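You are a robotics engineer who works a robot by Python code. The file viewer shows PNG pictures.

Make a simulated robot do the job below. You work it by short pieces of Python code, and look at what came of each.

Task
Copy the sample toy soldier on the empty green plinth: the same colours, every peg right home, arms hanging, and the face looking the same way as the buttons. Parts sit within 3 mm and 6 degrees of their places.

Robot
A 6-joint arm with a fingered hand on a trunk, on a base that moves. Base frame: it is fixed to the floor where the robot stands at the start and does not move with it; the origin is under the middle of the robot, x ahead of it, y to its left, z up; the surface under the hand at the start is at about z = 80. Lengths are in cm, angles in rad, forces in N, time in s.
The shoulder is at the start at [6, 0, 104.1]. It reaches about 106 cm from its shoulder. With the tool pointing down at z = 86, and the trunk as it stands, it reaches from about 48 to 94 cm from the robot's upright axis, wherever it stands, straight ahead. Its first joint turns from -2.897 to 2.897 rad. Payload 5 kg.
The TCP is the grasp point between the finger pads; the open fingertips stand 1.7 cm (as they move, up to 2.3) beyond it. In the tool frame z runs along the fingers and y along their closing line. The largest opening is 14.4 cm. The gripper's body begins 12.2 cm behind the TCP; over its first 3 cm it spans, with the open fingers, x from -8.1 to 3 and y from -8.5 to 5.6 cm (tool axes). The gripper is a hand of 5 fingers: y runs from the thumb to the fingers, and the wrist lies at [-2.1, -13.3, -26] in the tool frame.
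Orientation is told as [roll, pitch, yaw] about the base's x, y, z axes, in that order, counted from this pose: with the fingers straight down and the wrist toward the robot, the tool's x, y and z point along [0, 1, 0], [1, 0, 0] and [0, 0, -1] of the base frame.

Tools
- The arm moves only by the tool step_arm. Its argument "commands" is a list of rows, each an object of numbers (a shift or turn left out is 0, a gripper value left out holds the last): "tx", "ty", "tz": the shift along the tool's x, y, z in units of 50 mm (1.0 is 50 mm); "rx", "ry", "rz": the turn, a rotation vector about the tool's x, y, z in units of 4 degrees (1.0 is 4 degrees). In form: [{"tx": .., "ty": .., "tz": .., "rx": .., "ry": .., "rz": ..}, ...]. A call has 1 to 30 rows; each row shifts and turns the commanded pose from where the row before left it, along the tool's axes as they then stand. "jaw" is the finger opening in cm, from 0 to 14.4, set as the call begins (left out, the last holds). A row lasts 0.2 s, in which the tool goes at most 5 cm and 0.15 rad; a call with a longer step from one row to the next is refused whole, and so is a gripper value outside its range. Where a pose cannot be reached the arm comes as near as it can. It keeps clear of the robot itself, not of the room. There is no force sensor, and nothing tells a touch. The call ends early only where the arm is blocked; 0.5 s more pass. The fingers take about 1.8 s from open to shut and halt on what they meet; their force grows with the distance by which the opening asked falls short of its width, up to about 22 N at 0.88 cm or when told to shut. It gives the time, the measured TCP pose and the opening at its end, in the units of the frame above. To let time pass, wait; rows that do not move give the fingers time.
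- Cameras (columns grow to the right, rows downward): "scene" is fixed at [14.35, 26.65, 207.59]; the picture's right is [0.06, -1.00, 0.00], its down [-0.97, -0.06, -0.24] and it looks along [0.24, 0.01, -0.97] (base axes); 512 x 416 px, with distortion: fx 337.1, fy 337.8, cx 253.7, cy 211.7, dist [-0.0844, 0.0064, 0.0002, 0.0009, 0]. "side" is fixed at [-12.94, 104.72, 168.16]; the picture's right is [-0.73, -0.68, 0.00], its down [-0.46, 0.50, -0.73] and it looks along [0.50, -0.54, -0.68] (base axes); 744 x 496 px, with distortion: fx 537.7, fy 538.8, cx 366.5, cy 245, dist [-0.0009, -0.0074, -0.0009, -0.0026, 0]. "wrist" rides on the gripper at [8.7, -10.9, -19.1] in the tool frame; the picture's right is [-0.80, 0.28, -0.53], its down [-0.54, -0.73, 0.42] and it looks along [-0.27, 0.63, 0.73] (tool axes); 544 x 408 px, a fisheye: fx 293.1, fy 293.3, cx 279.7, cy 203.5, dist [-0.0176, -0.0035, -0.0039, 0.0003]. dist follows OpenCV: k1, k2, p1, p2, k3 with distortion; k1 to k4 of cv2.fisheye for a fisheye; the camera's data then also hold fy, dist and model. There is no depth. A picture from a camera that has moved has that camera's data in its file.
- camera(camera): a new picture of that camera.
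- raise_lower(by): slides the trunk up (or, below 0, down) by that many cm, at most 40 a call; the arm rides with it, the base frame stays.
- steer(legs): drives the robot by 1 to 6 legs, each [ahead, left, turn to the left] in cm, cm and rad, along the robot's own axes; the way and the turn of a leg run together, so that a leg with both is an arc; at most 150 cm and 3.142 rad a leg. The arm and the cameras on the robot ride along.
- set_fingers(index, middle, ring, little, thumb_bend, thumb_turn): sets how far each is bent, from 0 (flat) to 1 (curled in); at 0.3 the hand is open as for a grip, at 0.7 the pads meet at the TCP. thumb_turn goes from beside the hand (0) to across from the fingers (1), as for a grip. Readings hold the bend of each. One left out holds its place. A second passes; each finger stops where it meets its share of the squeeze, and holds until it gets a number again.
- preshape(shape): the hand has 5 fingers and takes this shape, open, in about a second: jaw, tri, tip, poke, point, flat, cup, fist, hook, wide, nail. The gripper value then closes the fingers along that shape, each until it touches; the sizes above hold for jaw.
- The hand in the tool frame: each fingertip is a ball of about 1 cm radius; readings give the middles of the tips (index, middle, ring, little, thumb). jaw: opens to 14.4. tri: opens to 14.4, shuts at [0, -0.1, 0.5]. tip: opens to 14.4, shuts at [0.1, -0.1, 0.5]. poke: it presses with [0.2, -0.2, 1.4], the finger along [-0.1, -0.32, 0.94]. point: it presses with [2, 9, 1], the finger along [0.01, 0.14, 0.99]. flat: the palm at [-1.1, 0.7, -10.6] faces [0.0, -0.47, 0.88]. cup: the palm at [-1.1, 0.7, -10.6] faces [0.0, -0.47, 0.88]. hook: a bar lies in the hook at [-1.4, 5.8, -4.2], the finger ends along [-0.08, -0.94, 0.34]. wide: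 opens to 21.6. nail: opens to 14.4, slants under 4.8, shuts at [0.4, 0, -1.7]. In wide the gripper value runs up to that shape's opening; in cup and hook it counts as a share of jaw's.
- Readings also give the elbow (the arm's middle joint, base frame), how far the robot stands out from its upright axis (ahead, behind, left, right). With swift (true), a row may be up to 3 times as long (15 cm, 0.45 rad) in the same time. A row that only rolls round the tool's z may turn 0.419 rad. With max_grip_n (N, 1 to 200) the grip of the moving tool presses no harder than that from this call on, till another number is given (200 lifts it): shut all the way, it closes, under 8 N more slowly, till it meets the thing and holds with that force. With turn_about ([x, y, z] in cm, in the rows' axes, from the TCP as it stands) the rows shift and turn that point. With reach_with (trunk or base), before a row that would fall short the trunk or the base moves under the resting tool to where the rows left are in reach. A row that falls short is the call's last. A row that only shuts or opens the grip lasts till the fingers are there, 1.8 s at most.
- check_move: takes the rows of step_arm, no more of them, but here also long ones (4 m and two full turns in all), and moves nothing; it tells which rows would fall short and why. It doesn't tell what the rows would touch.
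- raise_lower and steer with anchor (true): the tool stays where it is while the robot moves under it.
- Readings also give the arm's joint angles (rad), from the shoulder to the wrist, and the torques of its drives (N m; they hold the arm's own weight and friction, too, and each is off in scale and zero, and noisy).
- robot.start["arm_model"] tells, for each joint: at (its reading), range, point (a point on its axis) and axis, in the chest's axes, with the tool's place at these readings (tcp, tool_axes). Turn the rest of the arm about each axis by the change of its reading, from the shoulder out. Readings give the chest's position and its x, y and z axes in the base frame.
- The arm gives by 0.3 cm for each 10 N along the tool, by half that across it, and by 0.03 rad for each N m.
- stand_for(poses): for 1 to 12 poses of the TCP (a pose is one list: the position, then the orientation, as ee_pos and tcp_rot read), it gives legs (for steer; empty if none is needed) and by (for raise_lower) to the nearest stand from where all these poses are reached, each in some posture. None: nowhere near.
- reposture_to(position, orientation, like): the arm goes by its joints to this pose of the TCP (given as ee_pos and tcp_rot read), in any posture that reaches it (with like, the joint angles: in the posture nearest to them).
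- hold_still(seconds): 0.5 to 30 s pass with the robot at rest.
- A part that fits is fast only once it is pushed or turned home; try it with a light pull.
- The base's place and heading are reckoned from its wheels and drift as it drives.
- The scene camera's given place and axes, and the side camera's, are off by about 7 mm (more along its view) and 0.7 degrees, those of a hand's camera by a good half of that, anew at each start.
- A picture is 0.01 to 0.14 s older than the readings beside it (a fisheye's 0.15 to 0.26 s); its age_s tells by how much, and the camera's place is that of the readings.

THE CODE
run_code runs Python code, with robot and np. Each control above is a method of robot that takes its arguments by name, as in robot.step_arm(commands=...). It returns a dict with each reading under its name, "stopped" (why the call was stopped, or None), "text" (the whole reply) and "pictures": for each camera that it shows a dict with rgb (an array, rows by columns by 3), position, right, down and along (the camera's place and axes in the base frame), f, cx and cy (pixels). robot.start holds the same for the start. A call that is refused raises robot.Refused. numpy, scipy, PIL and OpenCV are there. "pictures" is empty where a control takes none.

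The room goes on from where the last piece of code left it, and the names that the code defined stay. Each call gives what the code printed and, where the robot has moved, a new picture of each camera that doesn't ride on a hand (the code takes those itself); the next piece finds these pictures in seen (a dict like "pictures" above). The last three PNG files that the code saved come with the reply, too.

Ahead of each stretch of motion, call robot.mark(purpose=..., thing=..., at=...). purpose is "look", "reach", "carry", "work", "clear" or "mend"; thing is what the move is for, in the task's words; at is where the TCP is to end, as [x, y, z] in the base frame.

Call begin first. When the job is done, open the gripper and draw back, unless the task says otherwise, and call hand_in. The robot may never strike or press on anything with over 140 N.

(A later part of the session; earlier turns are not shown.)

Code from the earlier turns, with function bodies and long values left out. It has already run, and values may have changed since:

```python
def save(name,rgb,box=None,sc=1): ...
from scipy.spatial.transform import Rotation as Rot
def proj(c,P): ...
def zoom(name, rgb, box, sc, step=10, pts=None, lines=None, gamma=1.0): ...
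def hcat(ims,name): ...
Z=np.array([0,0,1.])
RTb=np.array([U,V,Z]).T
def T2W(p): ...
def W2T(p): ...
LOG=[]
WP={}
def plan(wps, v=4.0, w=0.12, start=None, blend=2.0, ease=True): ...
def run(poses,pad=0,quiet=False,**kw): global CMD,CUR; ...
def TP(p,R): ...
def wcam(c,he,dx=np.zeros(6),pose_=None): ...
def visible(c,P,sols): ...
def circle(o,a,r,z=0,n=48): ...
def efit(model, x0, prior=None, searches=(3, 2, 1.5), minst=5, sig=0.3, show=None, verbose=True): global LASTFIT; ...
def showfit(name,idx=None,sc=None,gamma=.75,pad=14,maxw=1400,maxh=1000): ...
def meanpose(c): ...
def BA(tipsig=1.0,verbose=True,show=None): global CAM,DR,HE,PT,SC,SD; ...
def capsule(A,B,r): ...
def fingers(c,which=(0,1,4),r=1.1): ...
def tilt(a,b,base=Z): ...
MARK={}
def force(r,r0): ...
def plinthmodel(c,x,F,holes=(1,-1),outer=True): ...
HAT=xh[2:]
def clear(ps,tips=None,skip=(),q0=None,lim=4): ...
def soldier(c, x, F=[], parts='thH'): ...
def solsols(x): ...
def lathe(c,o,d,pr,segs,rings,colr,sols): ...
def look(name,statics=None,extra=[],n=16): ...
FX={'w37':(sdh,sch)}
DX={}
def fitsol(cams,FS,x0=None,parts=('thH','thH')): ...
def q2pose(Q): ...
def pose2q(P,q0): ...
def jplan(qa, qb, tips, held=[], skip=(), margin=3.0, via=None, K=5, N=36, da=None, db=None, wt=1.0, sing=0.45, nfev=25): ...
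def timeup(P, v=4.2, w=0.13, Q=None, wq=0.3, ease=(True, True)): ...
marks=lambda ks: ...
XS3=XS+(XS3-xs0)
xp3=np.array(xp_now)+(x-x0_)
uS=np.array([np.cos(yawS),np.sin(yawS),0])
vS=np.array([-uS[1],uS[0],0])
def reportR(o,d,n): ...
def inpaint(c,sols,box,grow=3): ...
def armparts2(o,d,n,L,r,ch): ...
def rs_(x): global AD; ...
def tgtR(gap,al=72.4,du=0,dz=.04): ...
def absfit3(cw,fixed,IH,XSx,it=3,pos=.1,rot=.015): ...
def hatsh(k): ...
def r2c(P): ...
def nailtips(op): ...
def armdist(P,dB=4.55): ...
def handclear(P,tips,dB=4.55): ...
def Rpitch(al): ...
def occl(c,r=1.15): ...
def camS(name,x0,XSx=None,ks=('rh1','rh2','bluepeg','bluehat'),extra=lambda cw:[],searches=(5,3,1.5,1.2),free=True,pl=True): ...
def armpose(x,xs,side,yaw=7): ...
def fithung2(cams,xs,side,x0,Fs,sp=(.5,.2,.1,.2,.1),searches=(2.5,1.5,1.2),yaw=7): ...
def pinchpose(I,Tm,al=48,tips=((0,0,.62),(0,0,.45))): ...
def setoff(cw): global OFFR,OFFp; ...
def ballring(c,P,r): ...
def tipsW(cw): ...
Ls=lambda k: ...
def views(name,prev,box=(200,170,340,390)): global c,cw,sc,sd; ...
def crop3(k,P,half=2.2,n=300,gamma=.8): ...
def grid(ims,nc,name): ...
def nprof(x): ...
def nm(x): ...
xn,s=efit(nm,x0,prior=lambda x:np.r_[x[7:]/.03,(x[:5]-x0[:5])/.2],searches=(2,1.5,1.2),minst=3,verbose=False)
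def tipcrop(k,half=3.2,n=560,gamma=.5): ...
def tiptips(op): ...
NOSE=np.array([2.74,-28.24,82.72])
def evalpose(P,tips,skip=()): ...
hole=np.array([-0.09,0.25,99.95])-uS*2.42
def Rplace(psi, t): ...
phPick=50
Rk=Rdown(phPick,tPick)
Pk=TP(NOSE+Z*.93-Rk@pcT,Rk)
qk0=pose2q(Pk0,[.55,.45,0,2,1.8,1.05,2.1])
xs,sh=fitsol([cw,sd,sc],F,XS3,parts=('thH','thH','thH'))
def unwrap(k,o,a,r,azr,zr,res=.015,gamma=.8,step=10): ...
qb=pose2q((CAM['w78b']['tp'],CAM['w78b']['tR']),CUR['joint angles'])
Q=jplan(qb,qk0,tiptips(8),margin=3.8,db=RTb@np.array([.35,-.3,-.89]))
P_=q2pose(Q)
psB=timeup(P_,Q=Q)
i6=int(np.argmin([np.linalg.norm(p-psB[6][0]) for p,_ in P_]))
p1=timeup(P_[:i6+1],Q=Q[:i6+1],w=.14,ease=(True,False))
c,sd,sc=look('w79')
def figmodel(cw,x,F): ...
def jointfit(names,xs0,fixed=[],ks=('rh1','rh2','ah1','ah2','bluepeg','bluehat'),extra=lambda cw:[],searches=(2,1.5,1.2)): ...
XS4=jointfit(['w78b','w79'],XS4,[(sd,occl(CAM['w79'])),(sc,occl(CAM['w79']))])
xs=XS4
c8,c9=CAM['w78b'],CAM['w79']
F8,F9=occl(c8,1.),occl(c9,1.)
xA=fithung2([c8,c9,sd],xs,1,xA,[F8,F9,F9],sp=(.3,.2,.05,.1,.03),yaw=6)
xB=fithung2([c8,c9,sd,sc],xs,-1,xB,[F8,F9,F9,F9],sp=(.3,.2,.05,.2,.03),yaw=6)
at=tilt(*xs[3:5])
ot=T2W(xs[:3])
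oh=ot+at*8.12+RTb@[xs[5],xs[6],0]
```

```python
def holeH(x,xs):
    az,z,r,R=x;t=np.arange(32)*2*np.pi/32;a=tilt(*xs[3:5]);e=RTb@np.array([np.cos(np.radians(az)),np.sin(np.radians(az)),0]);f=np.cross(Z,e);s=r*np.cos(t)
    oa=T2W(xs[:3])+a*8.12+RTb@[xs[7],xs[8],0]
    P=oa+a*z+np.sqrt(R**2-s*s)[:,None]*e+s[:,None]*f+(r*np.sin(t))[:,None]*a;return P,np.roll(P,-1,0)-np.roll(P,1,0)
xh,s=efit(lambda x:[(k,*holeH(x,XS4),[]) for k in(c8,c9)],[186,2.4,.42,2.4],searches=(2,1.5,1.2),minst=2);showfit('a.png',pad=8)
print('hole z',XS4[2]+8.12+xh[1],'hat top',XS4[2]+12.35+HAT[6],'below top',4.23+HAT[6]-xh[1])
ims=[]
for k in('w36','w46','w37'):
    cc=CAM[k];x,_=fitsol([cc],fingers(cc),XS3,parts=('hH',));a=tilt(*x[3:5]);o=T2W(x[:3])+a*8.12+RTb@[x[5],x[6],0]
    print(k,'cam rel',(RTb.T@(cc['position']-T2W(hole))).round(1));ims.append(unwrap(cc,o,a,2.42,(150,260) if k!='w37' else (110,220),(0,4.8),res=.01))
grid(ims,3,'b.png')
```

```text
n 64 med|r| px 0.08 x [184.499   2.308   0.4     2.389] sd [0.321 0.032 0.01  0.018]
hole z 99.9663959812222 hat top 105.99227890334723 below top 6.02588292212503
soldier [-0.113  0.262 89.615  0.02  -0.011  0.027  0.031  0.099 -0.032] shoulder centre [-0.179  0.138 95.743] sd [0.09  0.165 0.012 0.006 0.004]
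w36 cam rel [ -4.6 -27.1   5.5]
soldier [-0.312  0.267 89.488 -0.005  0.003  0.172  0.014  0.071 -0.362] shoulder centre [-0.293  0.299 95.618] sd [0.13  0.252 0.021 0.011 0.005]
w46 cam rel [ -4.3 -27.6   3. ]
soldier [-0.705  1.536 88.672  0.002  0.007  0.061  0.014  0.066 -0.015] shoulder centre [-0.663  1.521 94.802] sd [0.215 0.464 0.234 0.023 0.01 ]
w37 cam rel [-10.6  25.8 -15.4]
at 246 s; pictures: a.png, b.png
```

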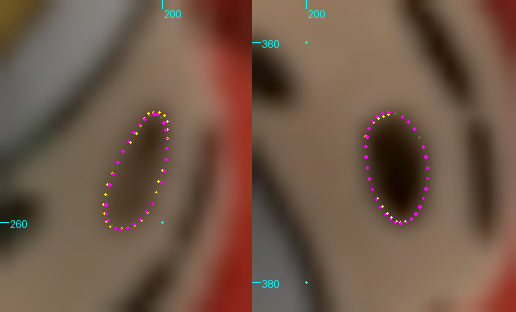

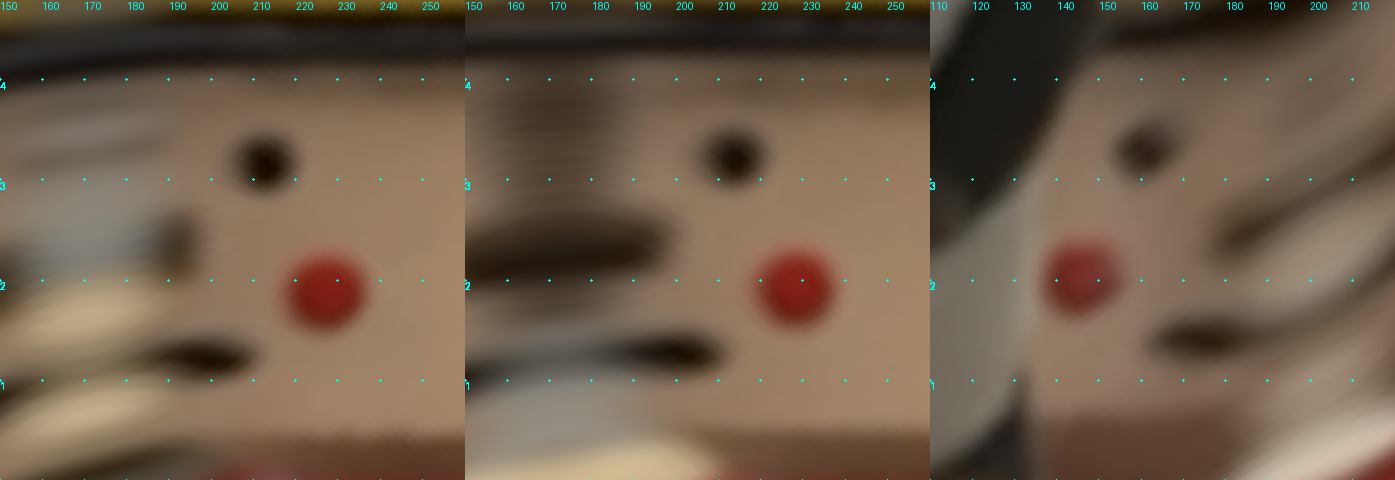

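```python
p2=timeup(P_[i6:],Q=Q[i6:],w=.14,ease=(False,True));ps=[r2c(P) for P in p2];_=clear(ps,tiptips(3.2))
r=run(ps)
c,sd,sc=look('w80')
cw=wcam(WP['w80'],HE,DX['w79'])
ln=lambda k:[proj(k,circle(o,Z,r_,n=24)[0]) for kk in('rh1','rh2','ah1','ah2','bluepeg','bluehat') for o,r_,n in MARK[kk]]+[proj(k,circle(T2W(NOSE),Z,.62,n=24)[0])]
zoom('a.png',c['rgb'],(0,0,544,408),2,step=50,gamma=.8,lines=ln(cw))
zoom('b.png',sd['rgb'],(300,230,440,370),6,step=20,gamma=.8)
zoom('c.png',sc['rgb'],(160,180,240,260),11,step=10,gamma=.8)
```

```text
end q [0.54 0.34 2.03 1.79 0.93 2.25] max step [0.05 0.04 0.05 0.12 0.03 0.04] min|q6| 0.84 err 0.0000 
  clear: {}
t 250.8 stop None pos [41.75, 46.6, 89.99] T [  1.63 -26.13  89.99] rot [-1.221, 0.0, 1.095] open 2.94
  q [0.546, 0.333, 0.0, 2.053, 1.792, 0.951, 2.22] tau [0.3, -24.94, -0.05, -13.15, 1.54, 2.87, 0.42] chest [-31.18, 69.18, 96.06]
  bend [0.61, 0.93, 0.95, 0.96, 0.62, 1.0] tips [[0.01, 2.56, 0.63], [-1.2, -0.52, -6.72], [-3.67, -1.04, -7.73], [-5.22, -1.24, -8.8], [-0.05, -2.76, 0.47]]
  rows 21 meas-cmd T [-0.31  0.42 -0.46] rot [-0.0007 -0.0032  0.004 ]
at 251 s; pictures: scene, side, a.png, b.png, c.png
```

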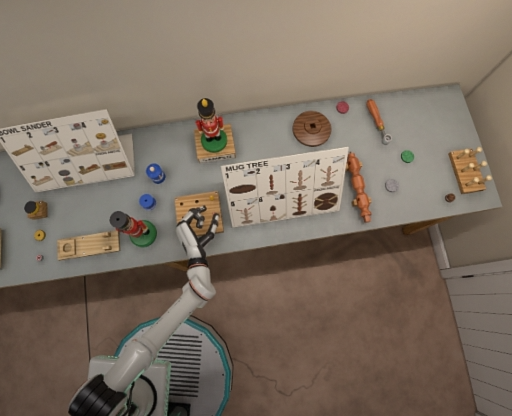

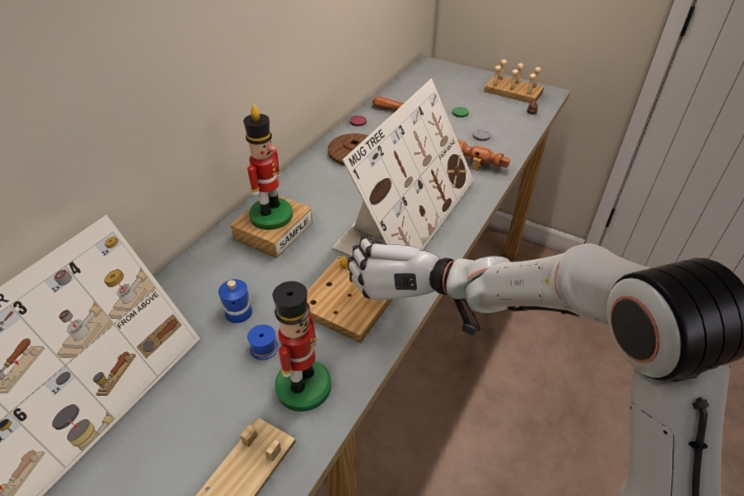

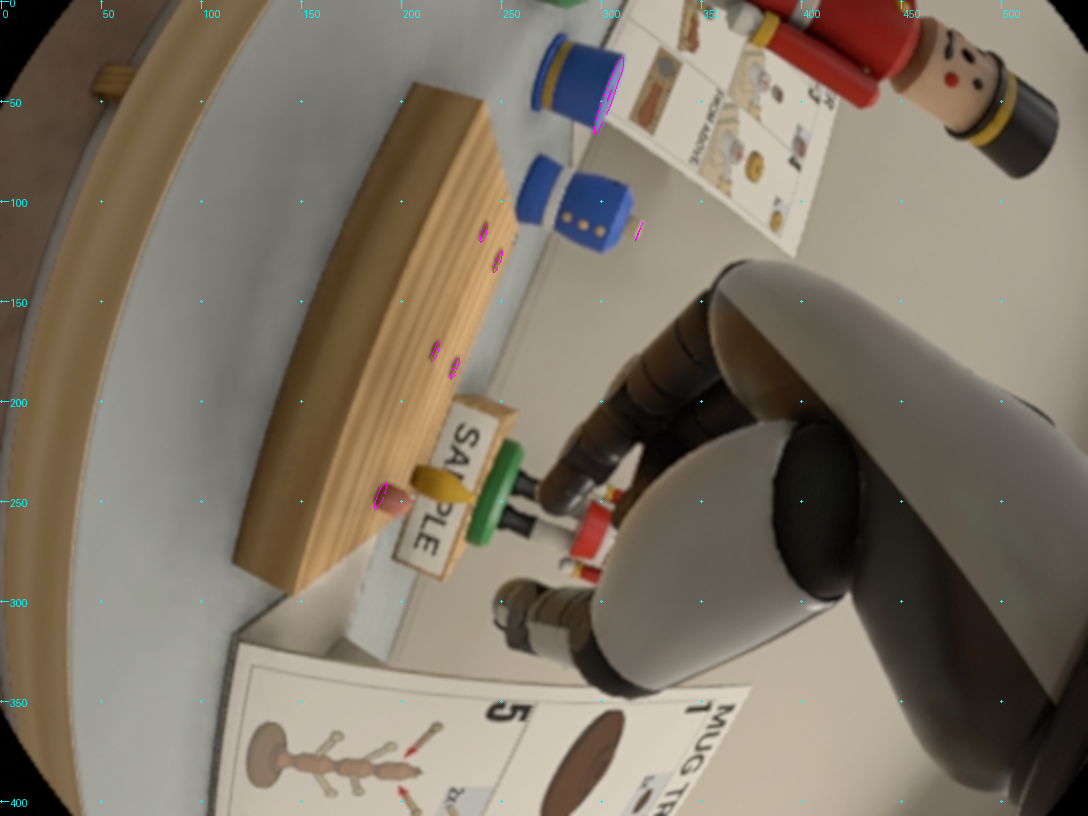

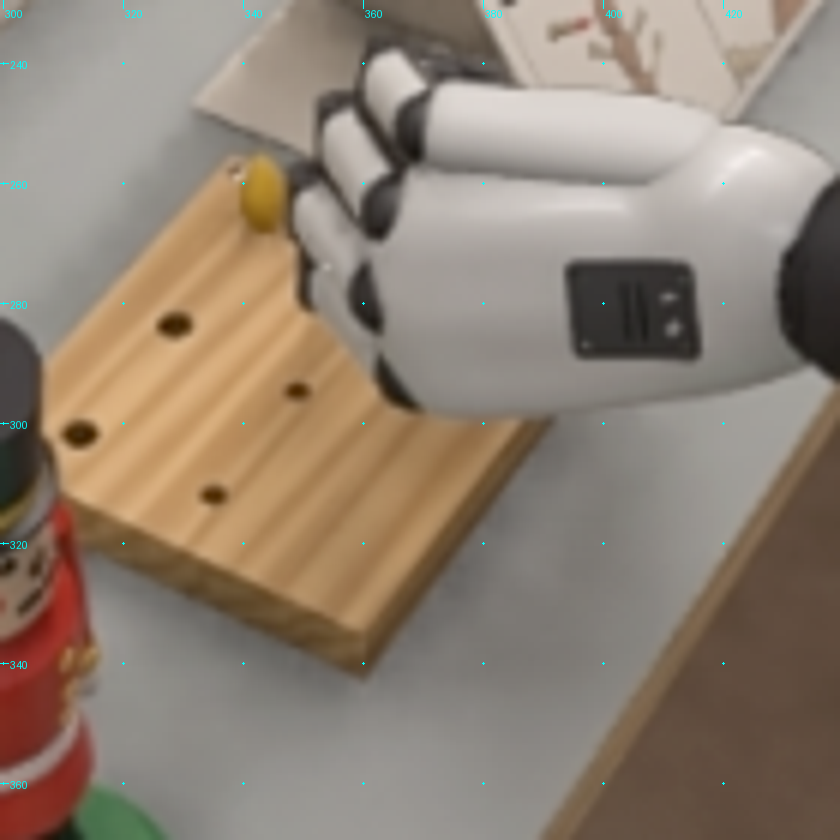

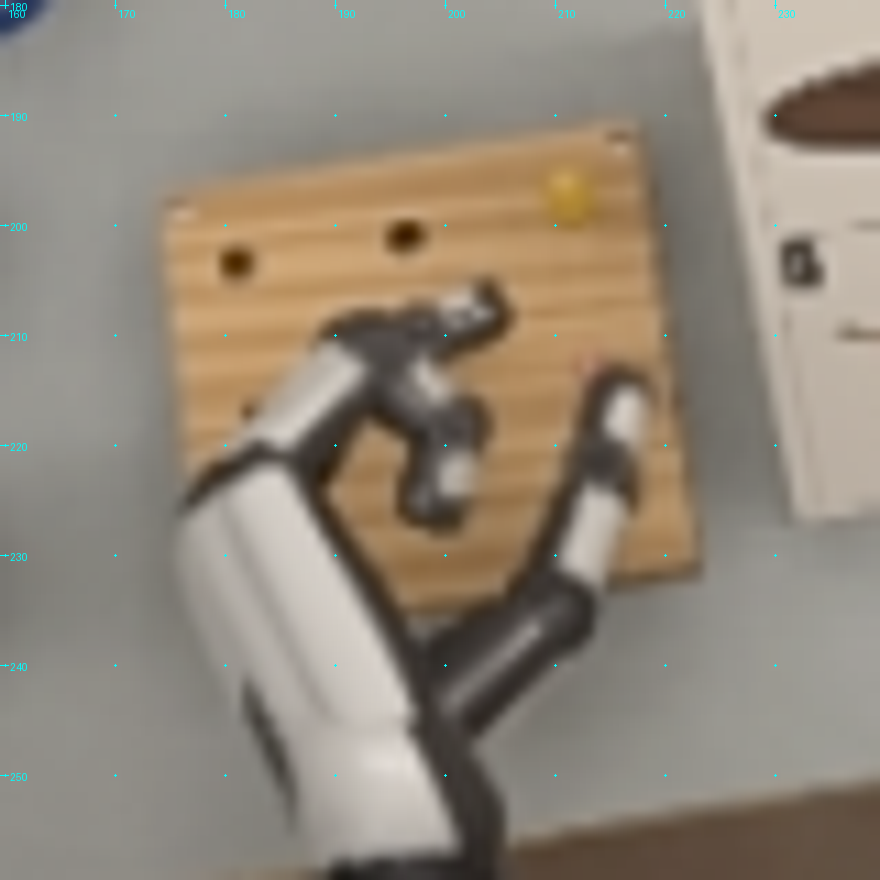

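```python
PZ=[0,.5,1.0,1.5,2.1,2.8,3.5]
def pprof(x): return [(0.02,0)]+[(x[i],PZ[i]+.001 if i<6 else x[7]) for i in range(7)]+[(0.02,x[7]+.002)]
def nprof(x): return [(0.02,0),(x[0],0.001),(x[1],x[2]),(x[3],x[4]),(0.02,x[4]+.002)]
def nosem(cw,o,d,x,F=[]): return lathe(cw,o,d,nprof(x),[(1,5),(2,4)],[(1,24),(2,24),(3,20)],[],F)
def plumem(cw,o,d,x,F=[]): return lathe(cw,o,d,pprof(x),[(i,3) for i in range(1,7)],[(i,24) for i in(1,2,3,4,5,7)],[],F)
kn_=['w4','w5','w11','w10','w3','w64','w66','w13','w63','w79','w78b'];kp_=['w44','w45','w43','w64','w66','w79','w78b']
allk=sorted(set(kn_+kp_))
def jm(x):
    cw=wcam(WP['w80'],HE,x[:6]);F=occl(cw,1.05);on=T2W([x[6],x[7],82.72]);op=T2W([x[8],x[9],82.72]);xn=x[10:15];xp=x[15:23];off={k:RTb@np.r_[x[23+2*i:25+2*i],0] for i,k in enumerate(allk)}
    L=[marks(('rh1','rh2','ah1','ah2','bluepeg','bluehat'))(cw,F)]+soldier(cw,XS4,F,'hH')+[nosem(cw,on,Z,xn),plumem(cw,op,Z,xp,[(on,Z,nprof(xn))])]
    L+=[nosem(CAM[k],on+off[k],Z,xn) for k in kn_]+[plumem(CAM[k],op+off[k],Z,xp) for k in kp_]
    return L
X0=np.r_[DX['w79'],2.75,-28.27,8.72,-28.1,xn[:5],[.4,.68,.82,.83,.72,.5,.25,3.55],np.zeros(2*len(allk))]
sp=np.r_[.3,.3,.2,.006,.006,.006,[.3]*4,[.1]*5,[.15]*8,[.05]*(2*len(allk))]
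x,s=efit(jm,X0,prior=lambda x:(x-X0)/sp*2,searches=(3,2,1.5,1.2),minst=3,verbose=False)
print('cam',x[:6].round(3),s[:6].round(3));print('nose',x[6:8].round(3),x[10:15].round(3),s[6:8].round(3),s[10:15].round(3));print('plume',x[8:10].round(3),x[15:23].round(3),s[15:23].round(3))
DX['w80']=x[:6];cw=CAM['w80']=wcam(WP['w80'],HE,x[:6]);NOSE=np.r_[x[6:8],82.72];PLUME=np.r_[x[8:10],82.72];ND=x[10:15];PD=x[15:23]
print('TCP',W2T(cw['tp']).round(2),'tips',[W2T(t).round(2) for t in tipsW(cw)]);setoff(cw)
LF=list(LASTFIT);LASTFIT[:]=LF[3:5];showfit('a.png',sc=16,pad=6);LASTFIT[:]=LF[:3];showfit('b.png',sc=3)
zoom('c.png',c['rgb'],(225,215,325,335),9,step=20,gamma=.6,lines=[ballring(cw,t,r_) for t,r_ in zip(tipsW(cw),(.85,.97))])
```

```text
cam [ 0.289 -0.845 -0.01   0.004 -0.005 -0.   ] [0.058 0.016 0.019 0.001 0.002 0.002]
nose [  2.743 -28.208] [0.586 0.64  0.846 0.247 1.392] [0.023 0.022] [0.011 0.01  0.027 0.019 0.025]
plume [  8.702 -28.07 ] [0.519 0.736 0.822 0.842 0.771 0.474 0.187 3.58 ] [0.015 0.012 0.01  0.011 0.014 0.024 0.011 0.018]
TCP [  1.73 -27.02  89.98] tips [array([  3.82, -25.43,  89.77]), array([  0.31, -29.43,  89.85])]
real-cmd [-0.21 -0.47 -0.47] [ 0.0018 -0.0091  0.004 ]
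at 251 s; pictures: a.png, b.png, c.png
```

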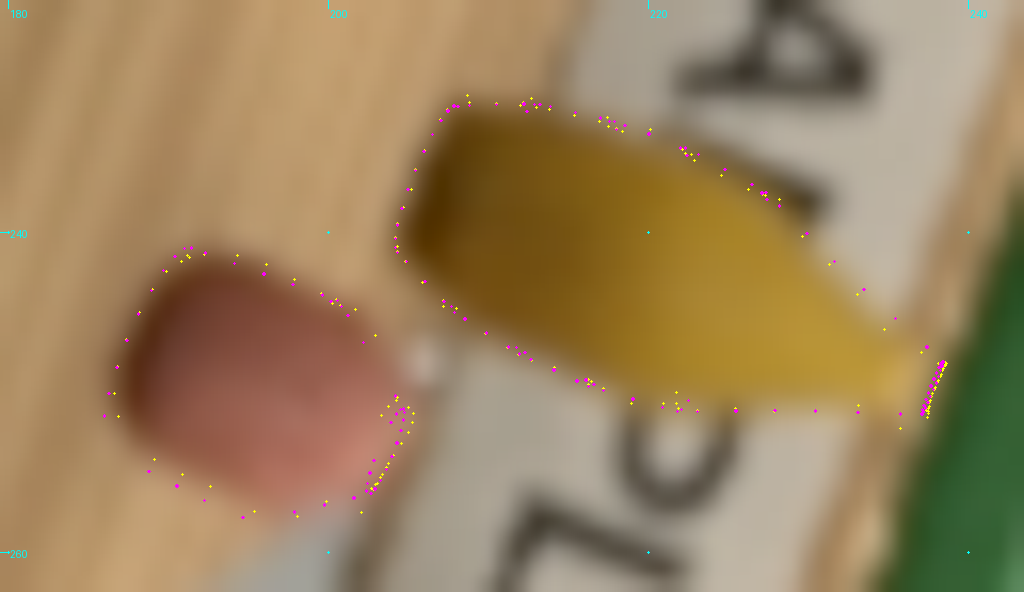

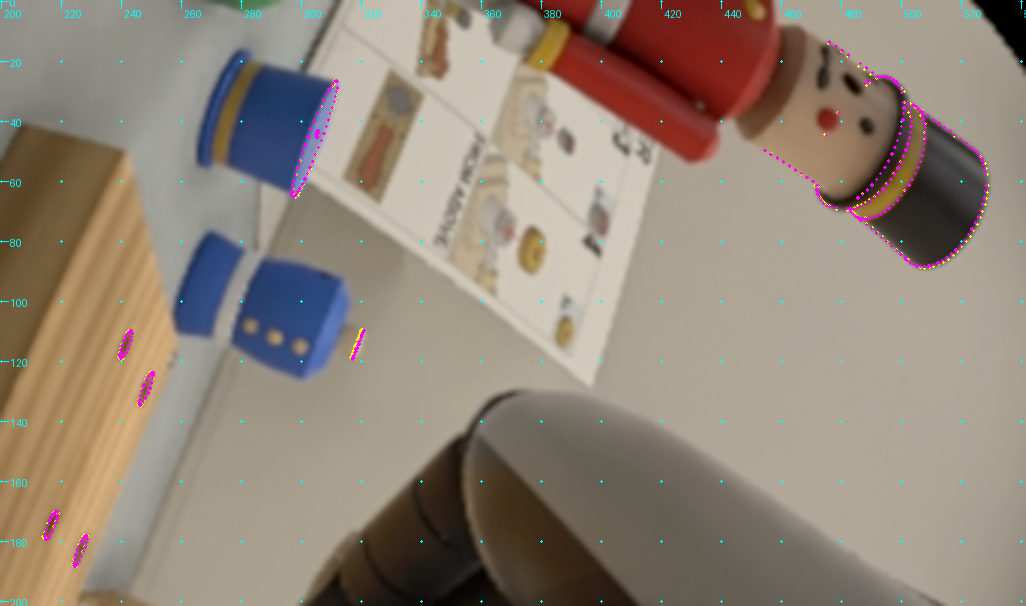

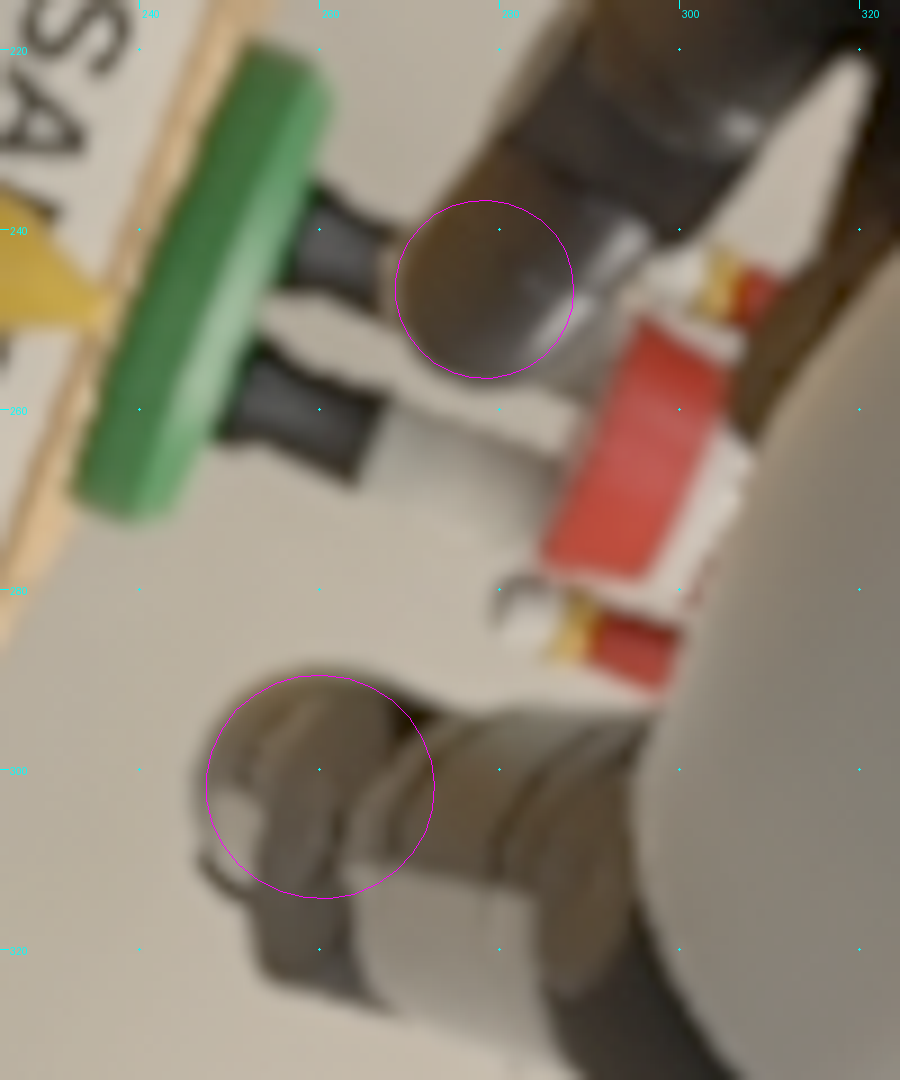

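```python
tI=np.array([.06,1.47,.59]);tT=np.array([-.01,-1.63,.43])
def pickpose(dz=0,R=None):
    R=Rk if R is None else R
    m=tI+(tT-tI)*1.47/3.1;p=NOSE-R@m;p[2]=82.72+1.04+dz-(R@tT)[2];return TP(p,R)
Pk=pickpose();print(W2T(Pk[0]).round(2),[(W2T(Pk[0]+Pk[1]@t)-NOSE).round(2) for t in(tI,tT)])
Pa=pickpose(.6);ps=[r2c(P) for P in plan([pickpose(3.0),Pa],v=1.8,start=(cw['tp'],cw['tR']))];_=clear(ps+[r2c(Pk)],tiptips(2.3),lim=6)
robot.mark(purpose='reach',thing='nose',at=[float(v) for v in r2c(Pk)[0]])
r=run(ps,pad=1,jaw=2.4)
def camN(name,prev,nose=True,sp=(.1,.1,.1,.003,.003,.003),extra=lambda cw:[]):
    c0=WP[name];meanpose(c0);x0=DX[prev]
    def m(x):
        cw=wcam(c0,HE,x);F=occl(cw,1.05)+extra(cw);on=T2W(NOSE);hid=lambda P:None
        L=soldier(cw,XS4,F,'hH')+[marks(('bluepeg','bluehat'))(cw,F),plumem(cw,T2W(PLUME),Z,PD,F+[(on,Z,nprof(ND))])]
        if nose: L.append(nosem(cw,on,Z,ND,F))
        return L
    x,s=efit(m,x0,prior=lambda x:(x-x0)/np.array(sp)*2,searches=(3,2,1.5,1.2),minst=3);DX[name]=x;cw=CAM[name]=wcam(c0,HE,x)
    print(name,'TCP',W2T(cw['tp']).round(2),'tips-nose',[(W2T(t)-NOSE).round(2) for t in tipsW(cw)]);return cw
c,sd,sc=look('w81');cw=camN('w81','w80');showfit('b.png',sc=3)
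zoom('a.png',c['rgb'],(225,215,325,335),9,step=20,gamma=.6,lines=[ballring(cw,t,r_) for t,r_ in zip(tipsW(cw),(.85,1.03))]+[proj(cw,circle(T2W(NOSE),Z,r_,h_,n=24)[0]) for r_,h_ in((.6,0),(.63,.85),(.25,1.39))])
zoom('c.png',sc['rgb'],(198,200,228,230),28,step=5,gamma=.8,lines=[ballring(sc,t,r_) for t,r_ in zip(tipsW(cw),(.85,1.03))]+[proj(sc,circle(T2W(NOSE),Z,.63,.85,n=24)[0])])
```

```text
[  2.38 -27.9   83.9 ] [array([0.99, 1.09, 0.92]), array([-1.1 , -1.21,  1.04])]
end q [0.54 0.48 2.01 1.86 0.99 2.09] max step [0.01 0.03 0.02 0.02 0.02 0.04] min|q6| 0.94 err 0.0000 
  clear: {'table': (2.5, 'row5', 'finger'), 'card2': (3.6, 'row3', 'thumb1'), 'rack': (0.0, 'row5', 'finger'), 'plume': (2.9, 'row5', 'finger'), 'nose': (0.2, 'row5', 'thumb1')}
t 252.4 stop None pos [42.55, 45.66, 84.37] T [  2.21 -27.22  84.37] rot [-1.225, 0.009, 1.096] open 2.43
  q [0.552, 0.469, 0.0, 2.025, 1.854, 1.012, 2.072] tau [0.93, -27.05, 0.12, -12.2, 1.48, 3.18, 0.34] chest [-31.3, 69.21, 96.08]
  bend [0.62, 0.93, 0.95, 0.96, 0.63, 1.0] tips [[0.14, 2.2, 0.59], [-1.3, -0.54, -6.68], [-3.51, -0.98, -7.8], [-5.22, -1.24, -8.8], [-0.01, -2.28, 0.44]]
  rows 6 meas-cmd T [-0.38  0.22 -0.6 ] rot [-0.0072 -0.0058  0.0075]
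n 291 med|r| px 0.28 x [ 0.727 -0.609  0.037 -0.001 -0.004  0.017] sd [0.1   0.02  0.009 0.001 0.002 0.004]
w81 TCP [  2.75 -28.06  84.52] tips-nose [array([1.78, 1.54, 1.46]), array([-1.1 , -1.89,  1.68])]
at 252 s; pictures: scene, side, b.png, a.png, c.png
```

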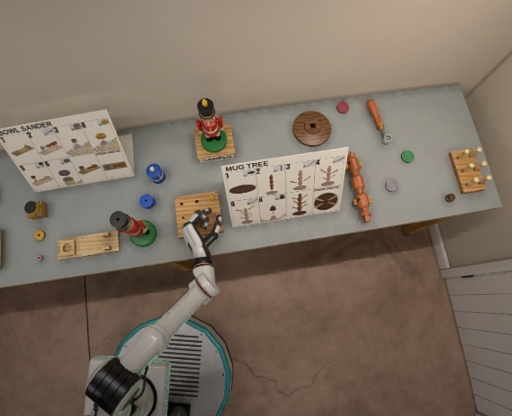

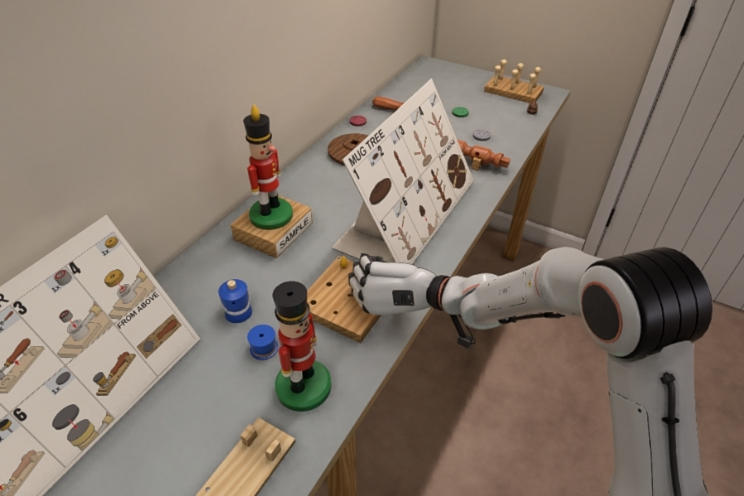

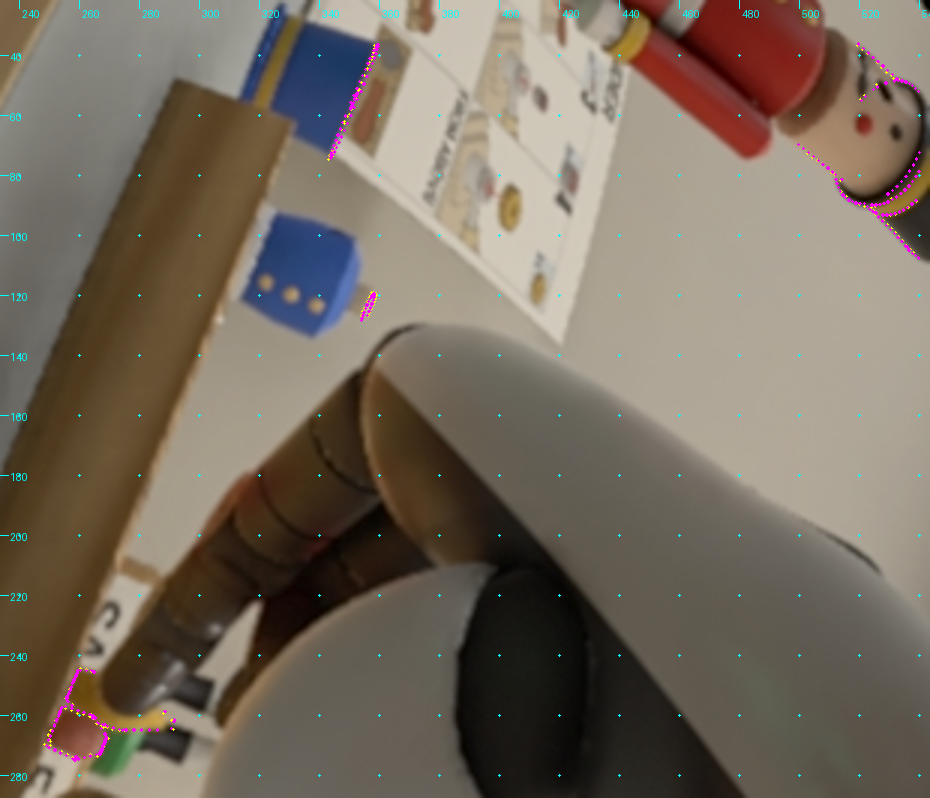

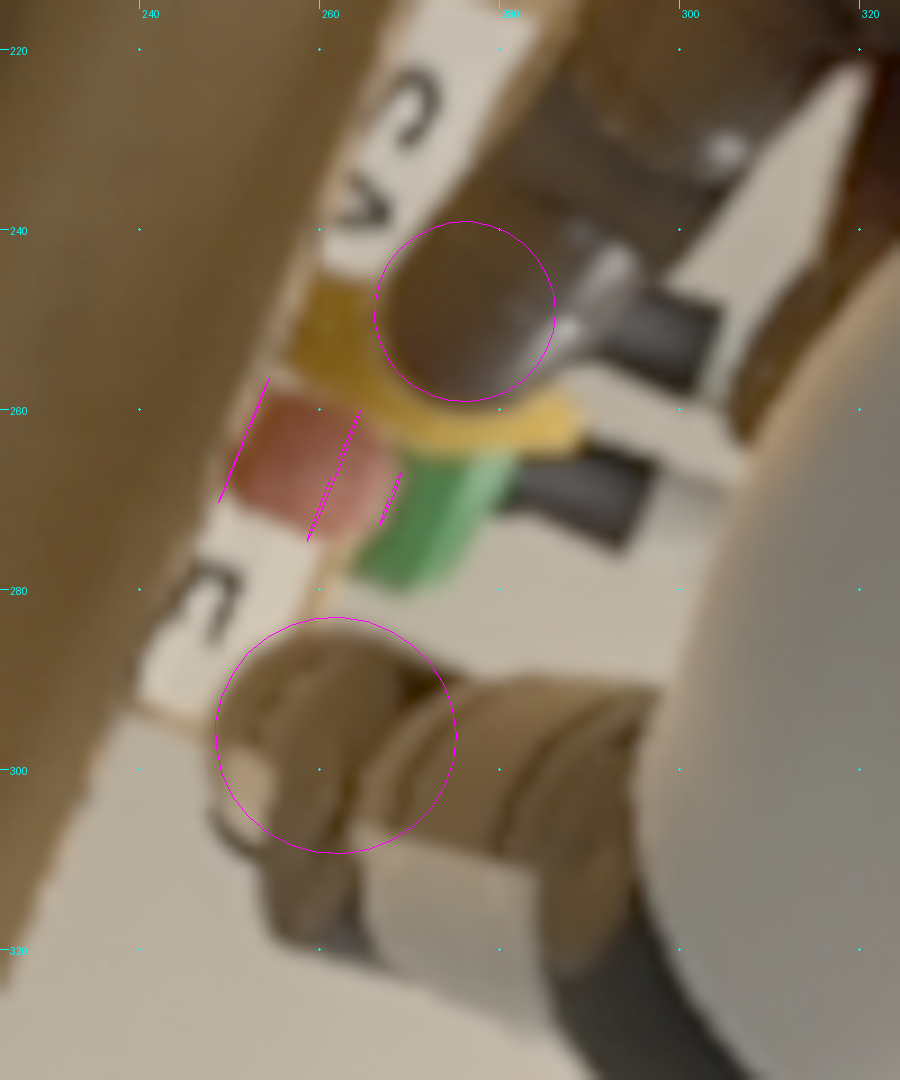

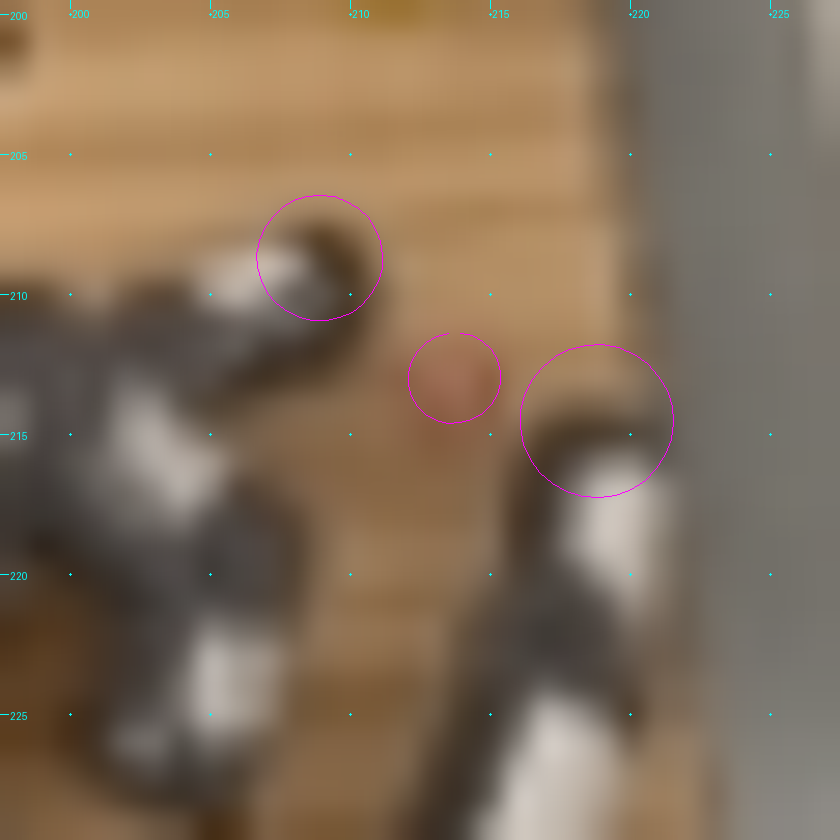

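```python
def ballm(k,P,r,dirs=None,half=70,n=28,F=[]):
    v=P-np.array(k['position']);D=np.linalg.norm(v);v/=D;a=np.cross(v,RTb[:,0]);a/=np.linalg.norm(a);b=np.cross(v,a);t=np.linspace(0,2*np.pi,n,endpoint=False)
    e=np.cos(t)[:,None]*a+np.sin(t)[:,None]*b;T=-np.sin(t)[:,None]*a+np.cos(t)[:,None]*b;Pp=P+r*e*np.sqrt(1-(r/D)**2)-v*r*r/D
    ok=np.ones(n,bool)
    if dirs is not None: d=dirs-v*(dirs@v);d/=np.linalg.norm(d);ok=e@d>np.cos(np.radians(half))
    return Pp,T,ok
def ballit(k,P,r,dirs,half=70,F=[]):
    Pp,T,ok=ballm(k,P,r,dirs,half);return (k,Pp,T,F,lambda uv:ok)
cw0=wcam(WP['w81'],HE,DX['w80']);print('with w80 correction',W2T(cw0['tp']).round(2),[(W2T(t)-NOSE).round(2) for t in tipsW(cw0)])
zoom('c.png',sc['rgb'],(198,200,228,230),28,step=5,gamma=.8,lines=[ballring(sc,t,r_) for t,r_ in zip(tipsW(cw0),(.85,1.03))]+[proj(sc,circle(T2W(NOSE),Z,.63,.85,n=24)[0])])
zoom('a.png',c['rgb'],(225,215,325,335),7,step=20,gamma=.6,lines=[ballring(cw0,t,r_) for t,r_ in zip(tipsW(cw0),(.85,1.03))]+[proj(cw0,circle(T2W(NOSE),Z,r_,h_,n=24)[0]) for r_,h_ in((.6,0),(.63,.85),(.25,1.39))])
c80=CAM['w80'];s80=FX['w80'][1];s79=FX['w79'][1]
hcat([zoom(None,s80['rgb'],(194,198,224,228),22,step=5,gamma=.8,lines=[ballring(s80,t,r_) for t,r_ in zip(tipsW(c80),(.85,1.03))]),zoom(None,s79['rgb'],(198,192,228,222),22,step=5,gamma=.8,lines=[proj(sc,circle(T2W(NOSE),Z,.63,.85,n=24)[0]),proj(sc,circle(T2W(PLUME),Z,.84,1.4,n=24)[0])])],'b.png')
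```

```text
with w80 correction [  2.27 -28.2   84.48] [array([1.33, 1.38, 1.42]), array([-1.61, -2.01,  1.62])]
at 252 s; pictures: c.png, a.png, b.png
```

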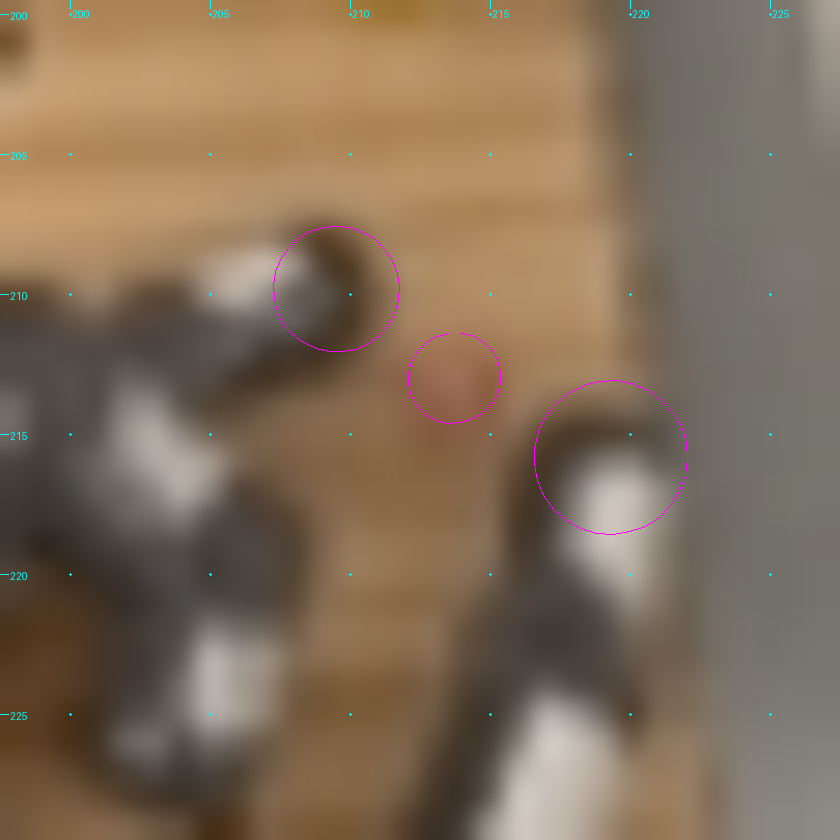

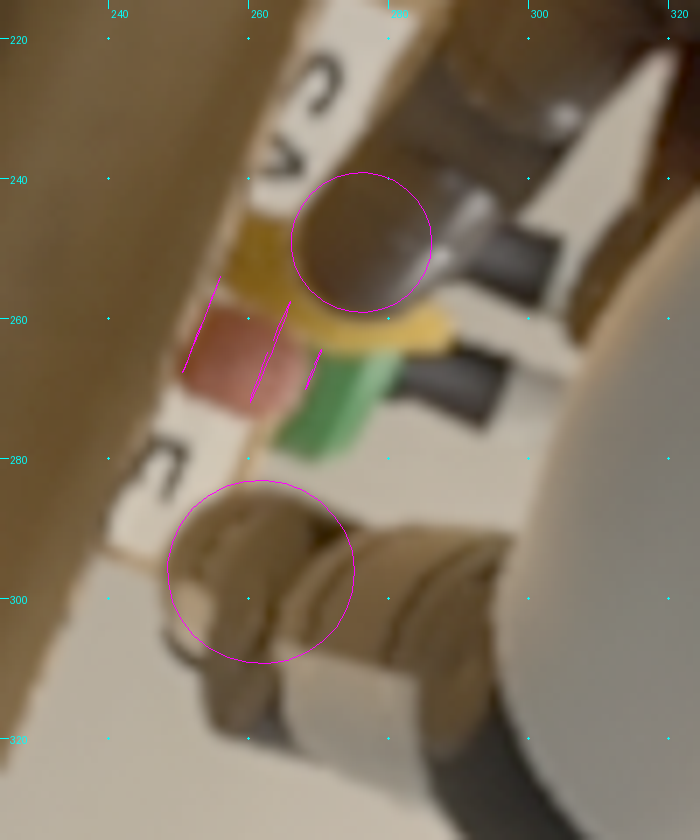

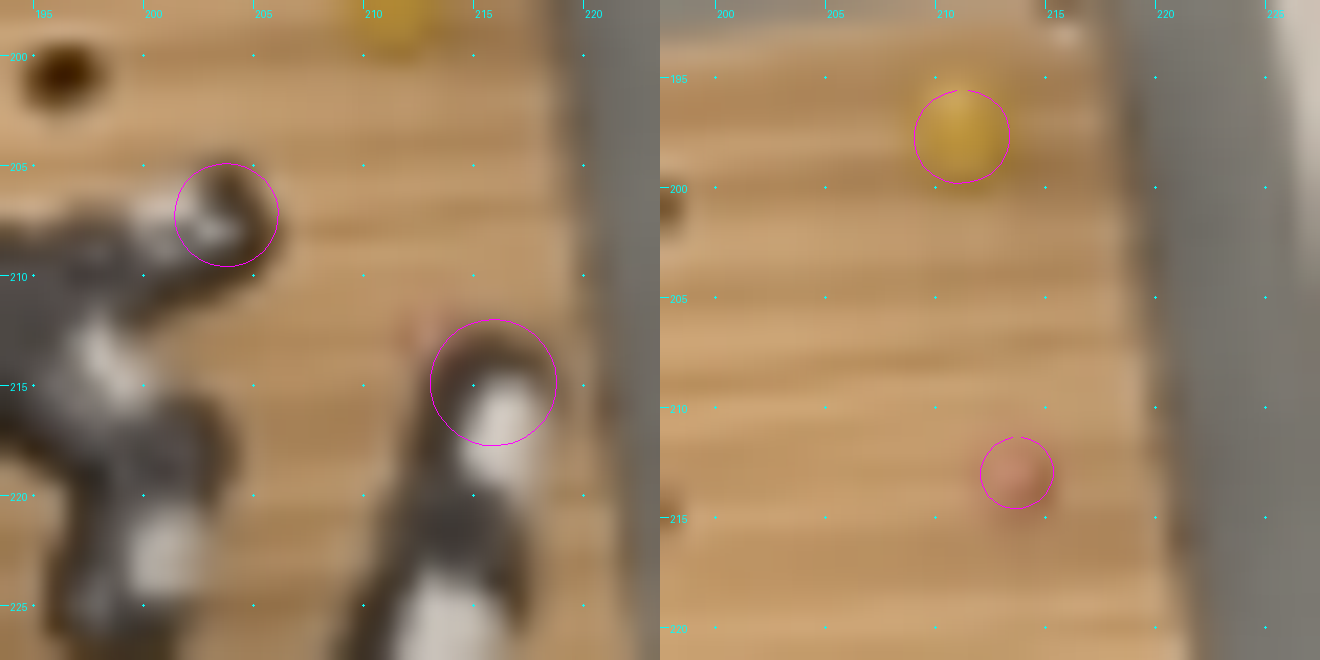

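```python
def fittips(name,r=(.85,1.0)):
    c0=WP[name];meanpose(c0);cw=wcam(c0,HE);t0=c0['tips'].copy() if 'tips0' not in c0 else c0['tips0'];c0['tips0']=t0.copy();R=cw['tR'];p=cw['tp']
    def m(x): return [ballit(cw,p+R@(t0[0]+[x[0],x[1],0]),r[0],R@np.array([.5,-1,.2]),85),ballit(cw,p+R@(t0[4]+[x[2],x[3],0]),r[1],R@np.array([1,.7,0]),70)]
    x,s=efit(m,np.zeros(4),prior=lambda x:x/.15,searches=(2,1.5,1.2),minst=3);return x
xt=fittips('w81');showfit('c.png',sc=10)
def camN2(name,prev,sc,xt=np.zeros(4),plume=True,dep=.12):
    c0=WP[name];meanpose(c0);x0=DX[prev].copy();t=c0['tips']
    def m(x):
        cw=wcam(c0,HE,x);F=occl(cw,1.05);on=T2W(NOSE);R=cw['tR'];p=cw['tp']
        L=[nosem(cw,on,Z,ND,F+[(on-Z*2,Z,[(3,0),(3,2.12)])])]
        if plume: L.append(plumem(cw,T2W(PLUME),Z,PD,F+[(on,Z,nprof(ND))]))
        L+=[ballit(sc,p+R@(t[0]+[xt[0],xt[1],0]),.85,R@np.array([0,-1,.5]),80),ballit(sc,p+R@(t[4]+[xt[2],xt[3]-.05,-.1]),1.0,R@np.array([0,.5,1]),110)]
        return L
    x,s=efit(lambda y:m(np.r_[y,x0[3:]]),x0[:3],prior=lambda y:(y-x0[:3])/dep*2,searches=(3,1.5,1.2),minst=3);x=np.r_[x,x0[3:]];DX[name]=x;cw=CAM[name]=wcam(c0,HE,x)
    R=cw['tR'];d=R.T@(T2W(NOSE+Z*.85)-cw['tp']);print(name,'TCP',W2T(cw['tp']).round(2),'tips-nose',[(W2T(t)-NOSE).round(2) for t in tipsW(cw)],'nose edge centre in tool',d.round(2));return cw
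cw=camN2('w81','w80',sc,xt);showfit('a.png',sc=14,pad=6)
print('to go',(RTb.T@(Pk[0]-cw['tp'])).round(2),'rot',(RTb.T@Rot.from_matrix(Pk[1]@cw['tR'].T).as_rotvec()).round(3))
```

```text
n 26 med|r| px 0.11 x [-0.134 -0.068  0.037 -0.069] sd [0.033 0.024 0.031 0.038]
n 125 med|r| px 0.23 x [ 0.15  -0.573  0.016] sd [0.078 0.023 0.012]
w81 TCP [  2.19 -27.9   84.5 ] tips-nose [array([1.25, 1.67, 1.45]), array([-1.69, -1.71,  1.65])] nose edge centre in tool [0.67 0.12 0.9 ]
to go [ 0.19 -0.   -0.6 ] rot [ 0.005  0.002 -0.003]
at 252 s; pictures: c.png, a.png
```

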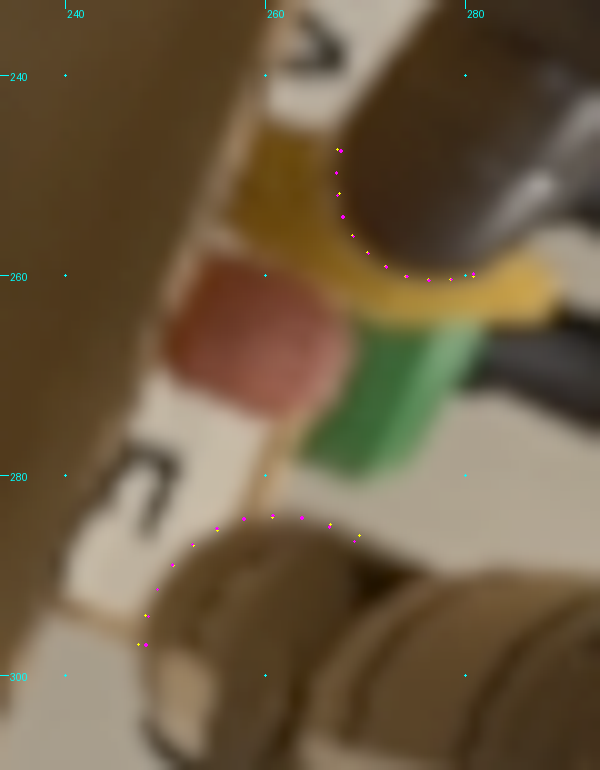

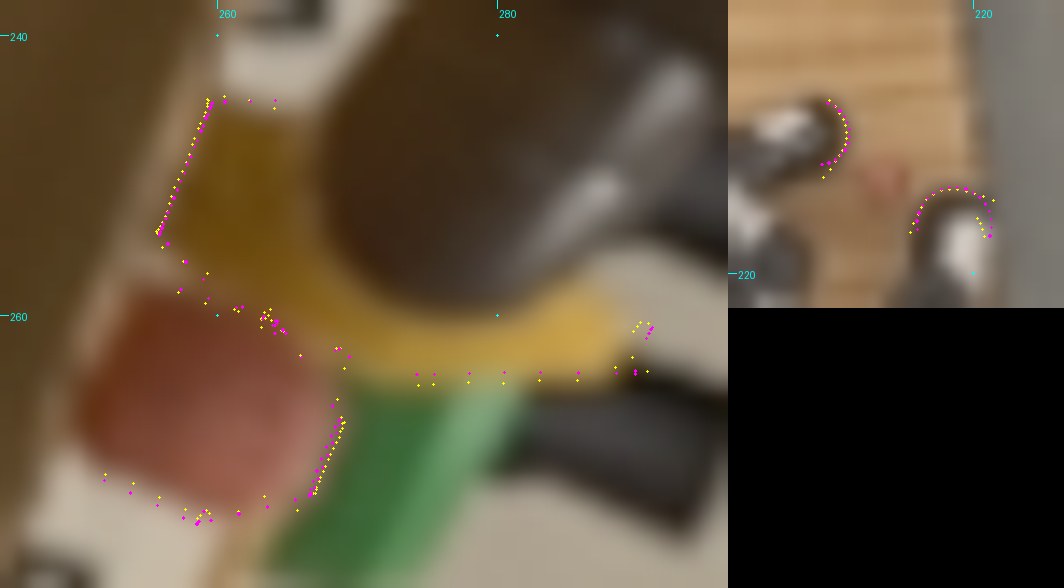

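```python
setoff(cw)
tI=np.array([.02,1.45,.59]);tT=np.array([.02,-1.65,.36])
fw=np.array([np.sin(np.radians(phPick)),-np.cos(np.radians(phPick)),0])
for a in(.025,-.025):
    R=Rot.from_rotvec(fw*a).as_matrix()@Rk;h=(R@tI)[2]-(R@tT)[2];print(a,h)
    if h<-.1: Rk2=R
Pk=pickpose(-.01,Rk2);print(W2T(Pk[0]).round(2),[(W2T(Pk[0]+Pk[1]@t)-NOSE).round(2) for t in(tI,tT)]);_=clear([r2c(Pk)],tiptips(2.3),lim=6)
free=dict(LOG[-1])
r=run(plan([r2c(Pk)],v=.35,w=.02,ease=False),pad=1);force(LOG[-1],free)
c,sd,sc=look('w82');xt=fittips('w82');cw=camN2('w82','w81',sc,xt,dep=.06);showfit('a.png',sc=14,pad=10)
print('to go',(RTb.T@(Pk[0]-cw['tp'])).round(2),'rot',(RTb.T@Rot.from_matrix(Pk[1]@cw['tR'].T).as_rotvec()).round(3))
zoom('b.png',c['rgb'],(225,215,325,335),8,step=20,gamma=.6)
```

```text
real-cmd [-0.4  -0.46 -0.47] [-0.0031 -0.0114  0.0071]
0.025 -0.0011481242118162316
-0.025 -0.1561319788830327
[  2.42 -27.9   83.85] [array([1.02, 1.06, 0.87]), array([-1.13, -1.17,  1.03])]
end q [0.53 0.48 2.   1.87 0.96 2.1 ] max step [0.03 0.01 0.02 0.02 0.05 0.02] min|q6| 0.96 err 0.0000 
  clear: {'table': (2.4, 'row0', 'finger'), 'card2': (3.7, 'row0', 'thumb2'), 'rack': (-0.1, 'row0', 'finger'), 'plume': (2.7, 'row0', 'finger'), 'nose': (0.0, 'row0', 'thumb1')}
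t 253.2 stop None pos [42.74, 45.82, 83.88] T [  2.43 -27.11  83.88] rot [-1.215, 0.03, 1.084] open 2.43
  q [0.538, 0.473, 0.0, 2.023, 1.88, 0.976, 2.065] tau [0.21, -26.19, 0.02, -12.09, 1.36, 2.85, 0.45] chest [-31.3, 69.22, 96.08]
  bend [0.62, 0.93, 0.95, 0.96, 0.63, 1.0] tips [[0.14, 2.2, 0.59], [-1.3, -0.54, -6.68], [-3.51, -0.98, -7.8], [-5.22, -1.24, -8.8], [-0.01, -2.28, 0.44]]
  rows 3 meas-cmd T [-0.39  0.33 -0.44] rot [-0.0026 -0.003  -0.0017]
  dtau [-0.72  0.86  0.11 -0.12 -0.33  0.11] push T [ 2.4 -0.6 -2.6]
n 25 med|r| px 0.14 x [-0.129 -0.063  0.026 -0.069] sd [0.037 0.026 0.028 0.037]
n 111 med|r| px 0.23 x [ 0.059 -0.577  0.075] sd [0.085 0.02  0.012]
w82 TCP [  2.36 -27.81  83.99] tips-nose [array([1.42, 1.74, 0.88]), array([-1.55, -1.61,  1.18])] nose edge centre in tool [ 0.2  -0.04  0.66]
to go [ 0.06 -0.09 -0.14] rot [-0.004 -0.002  0.008]
at 253 s; pictures: scene, side, a.png, b.png
```

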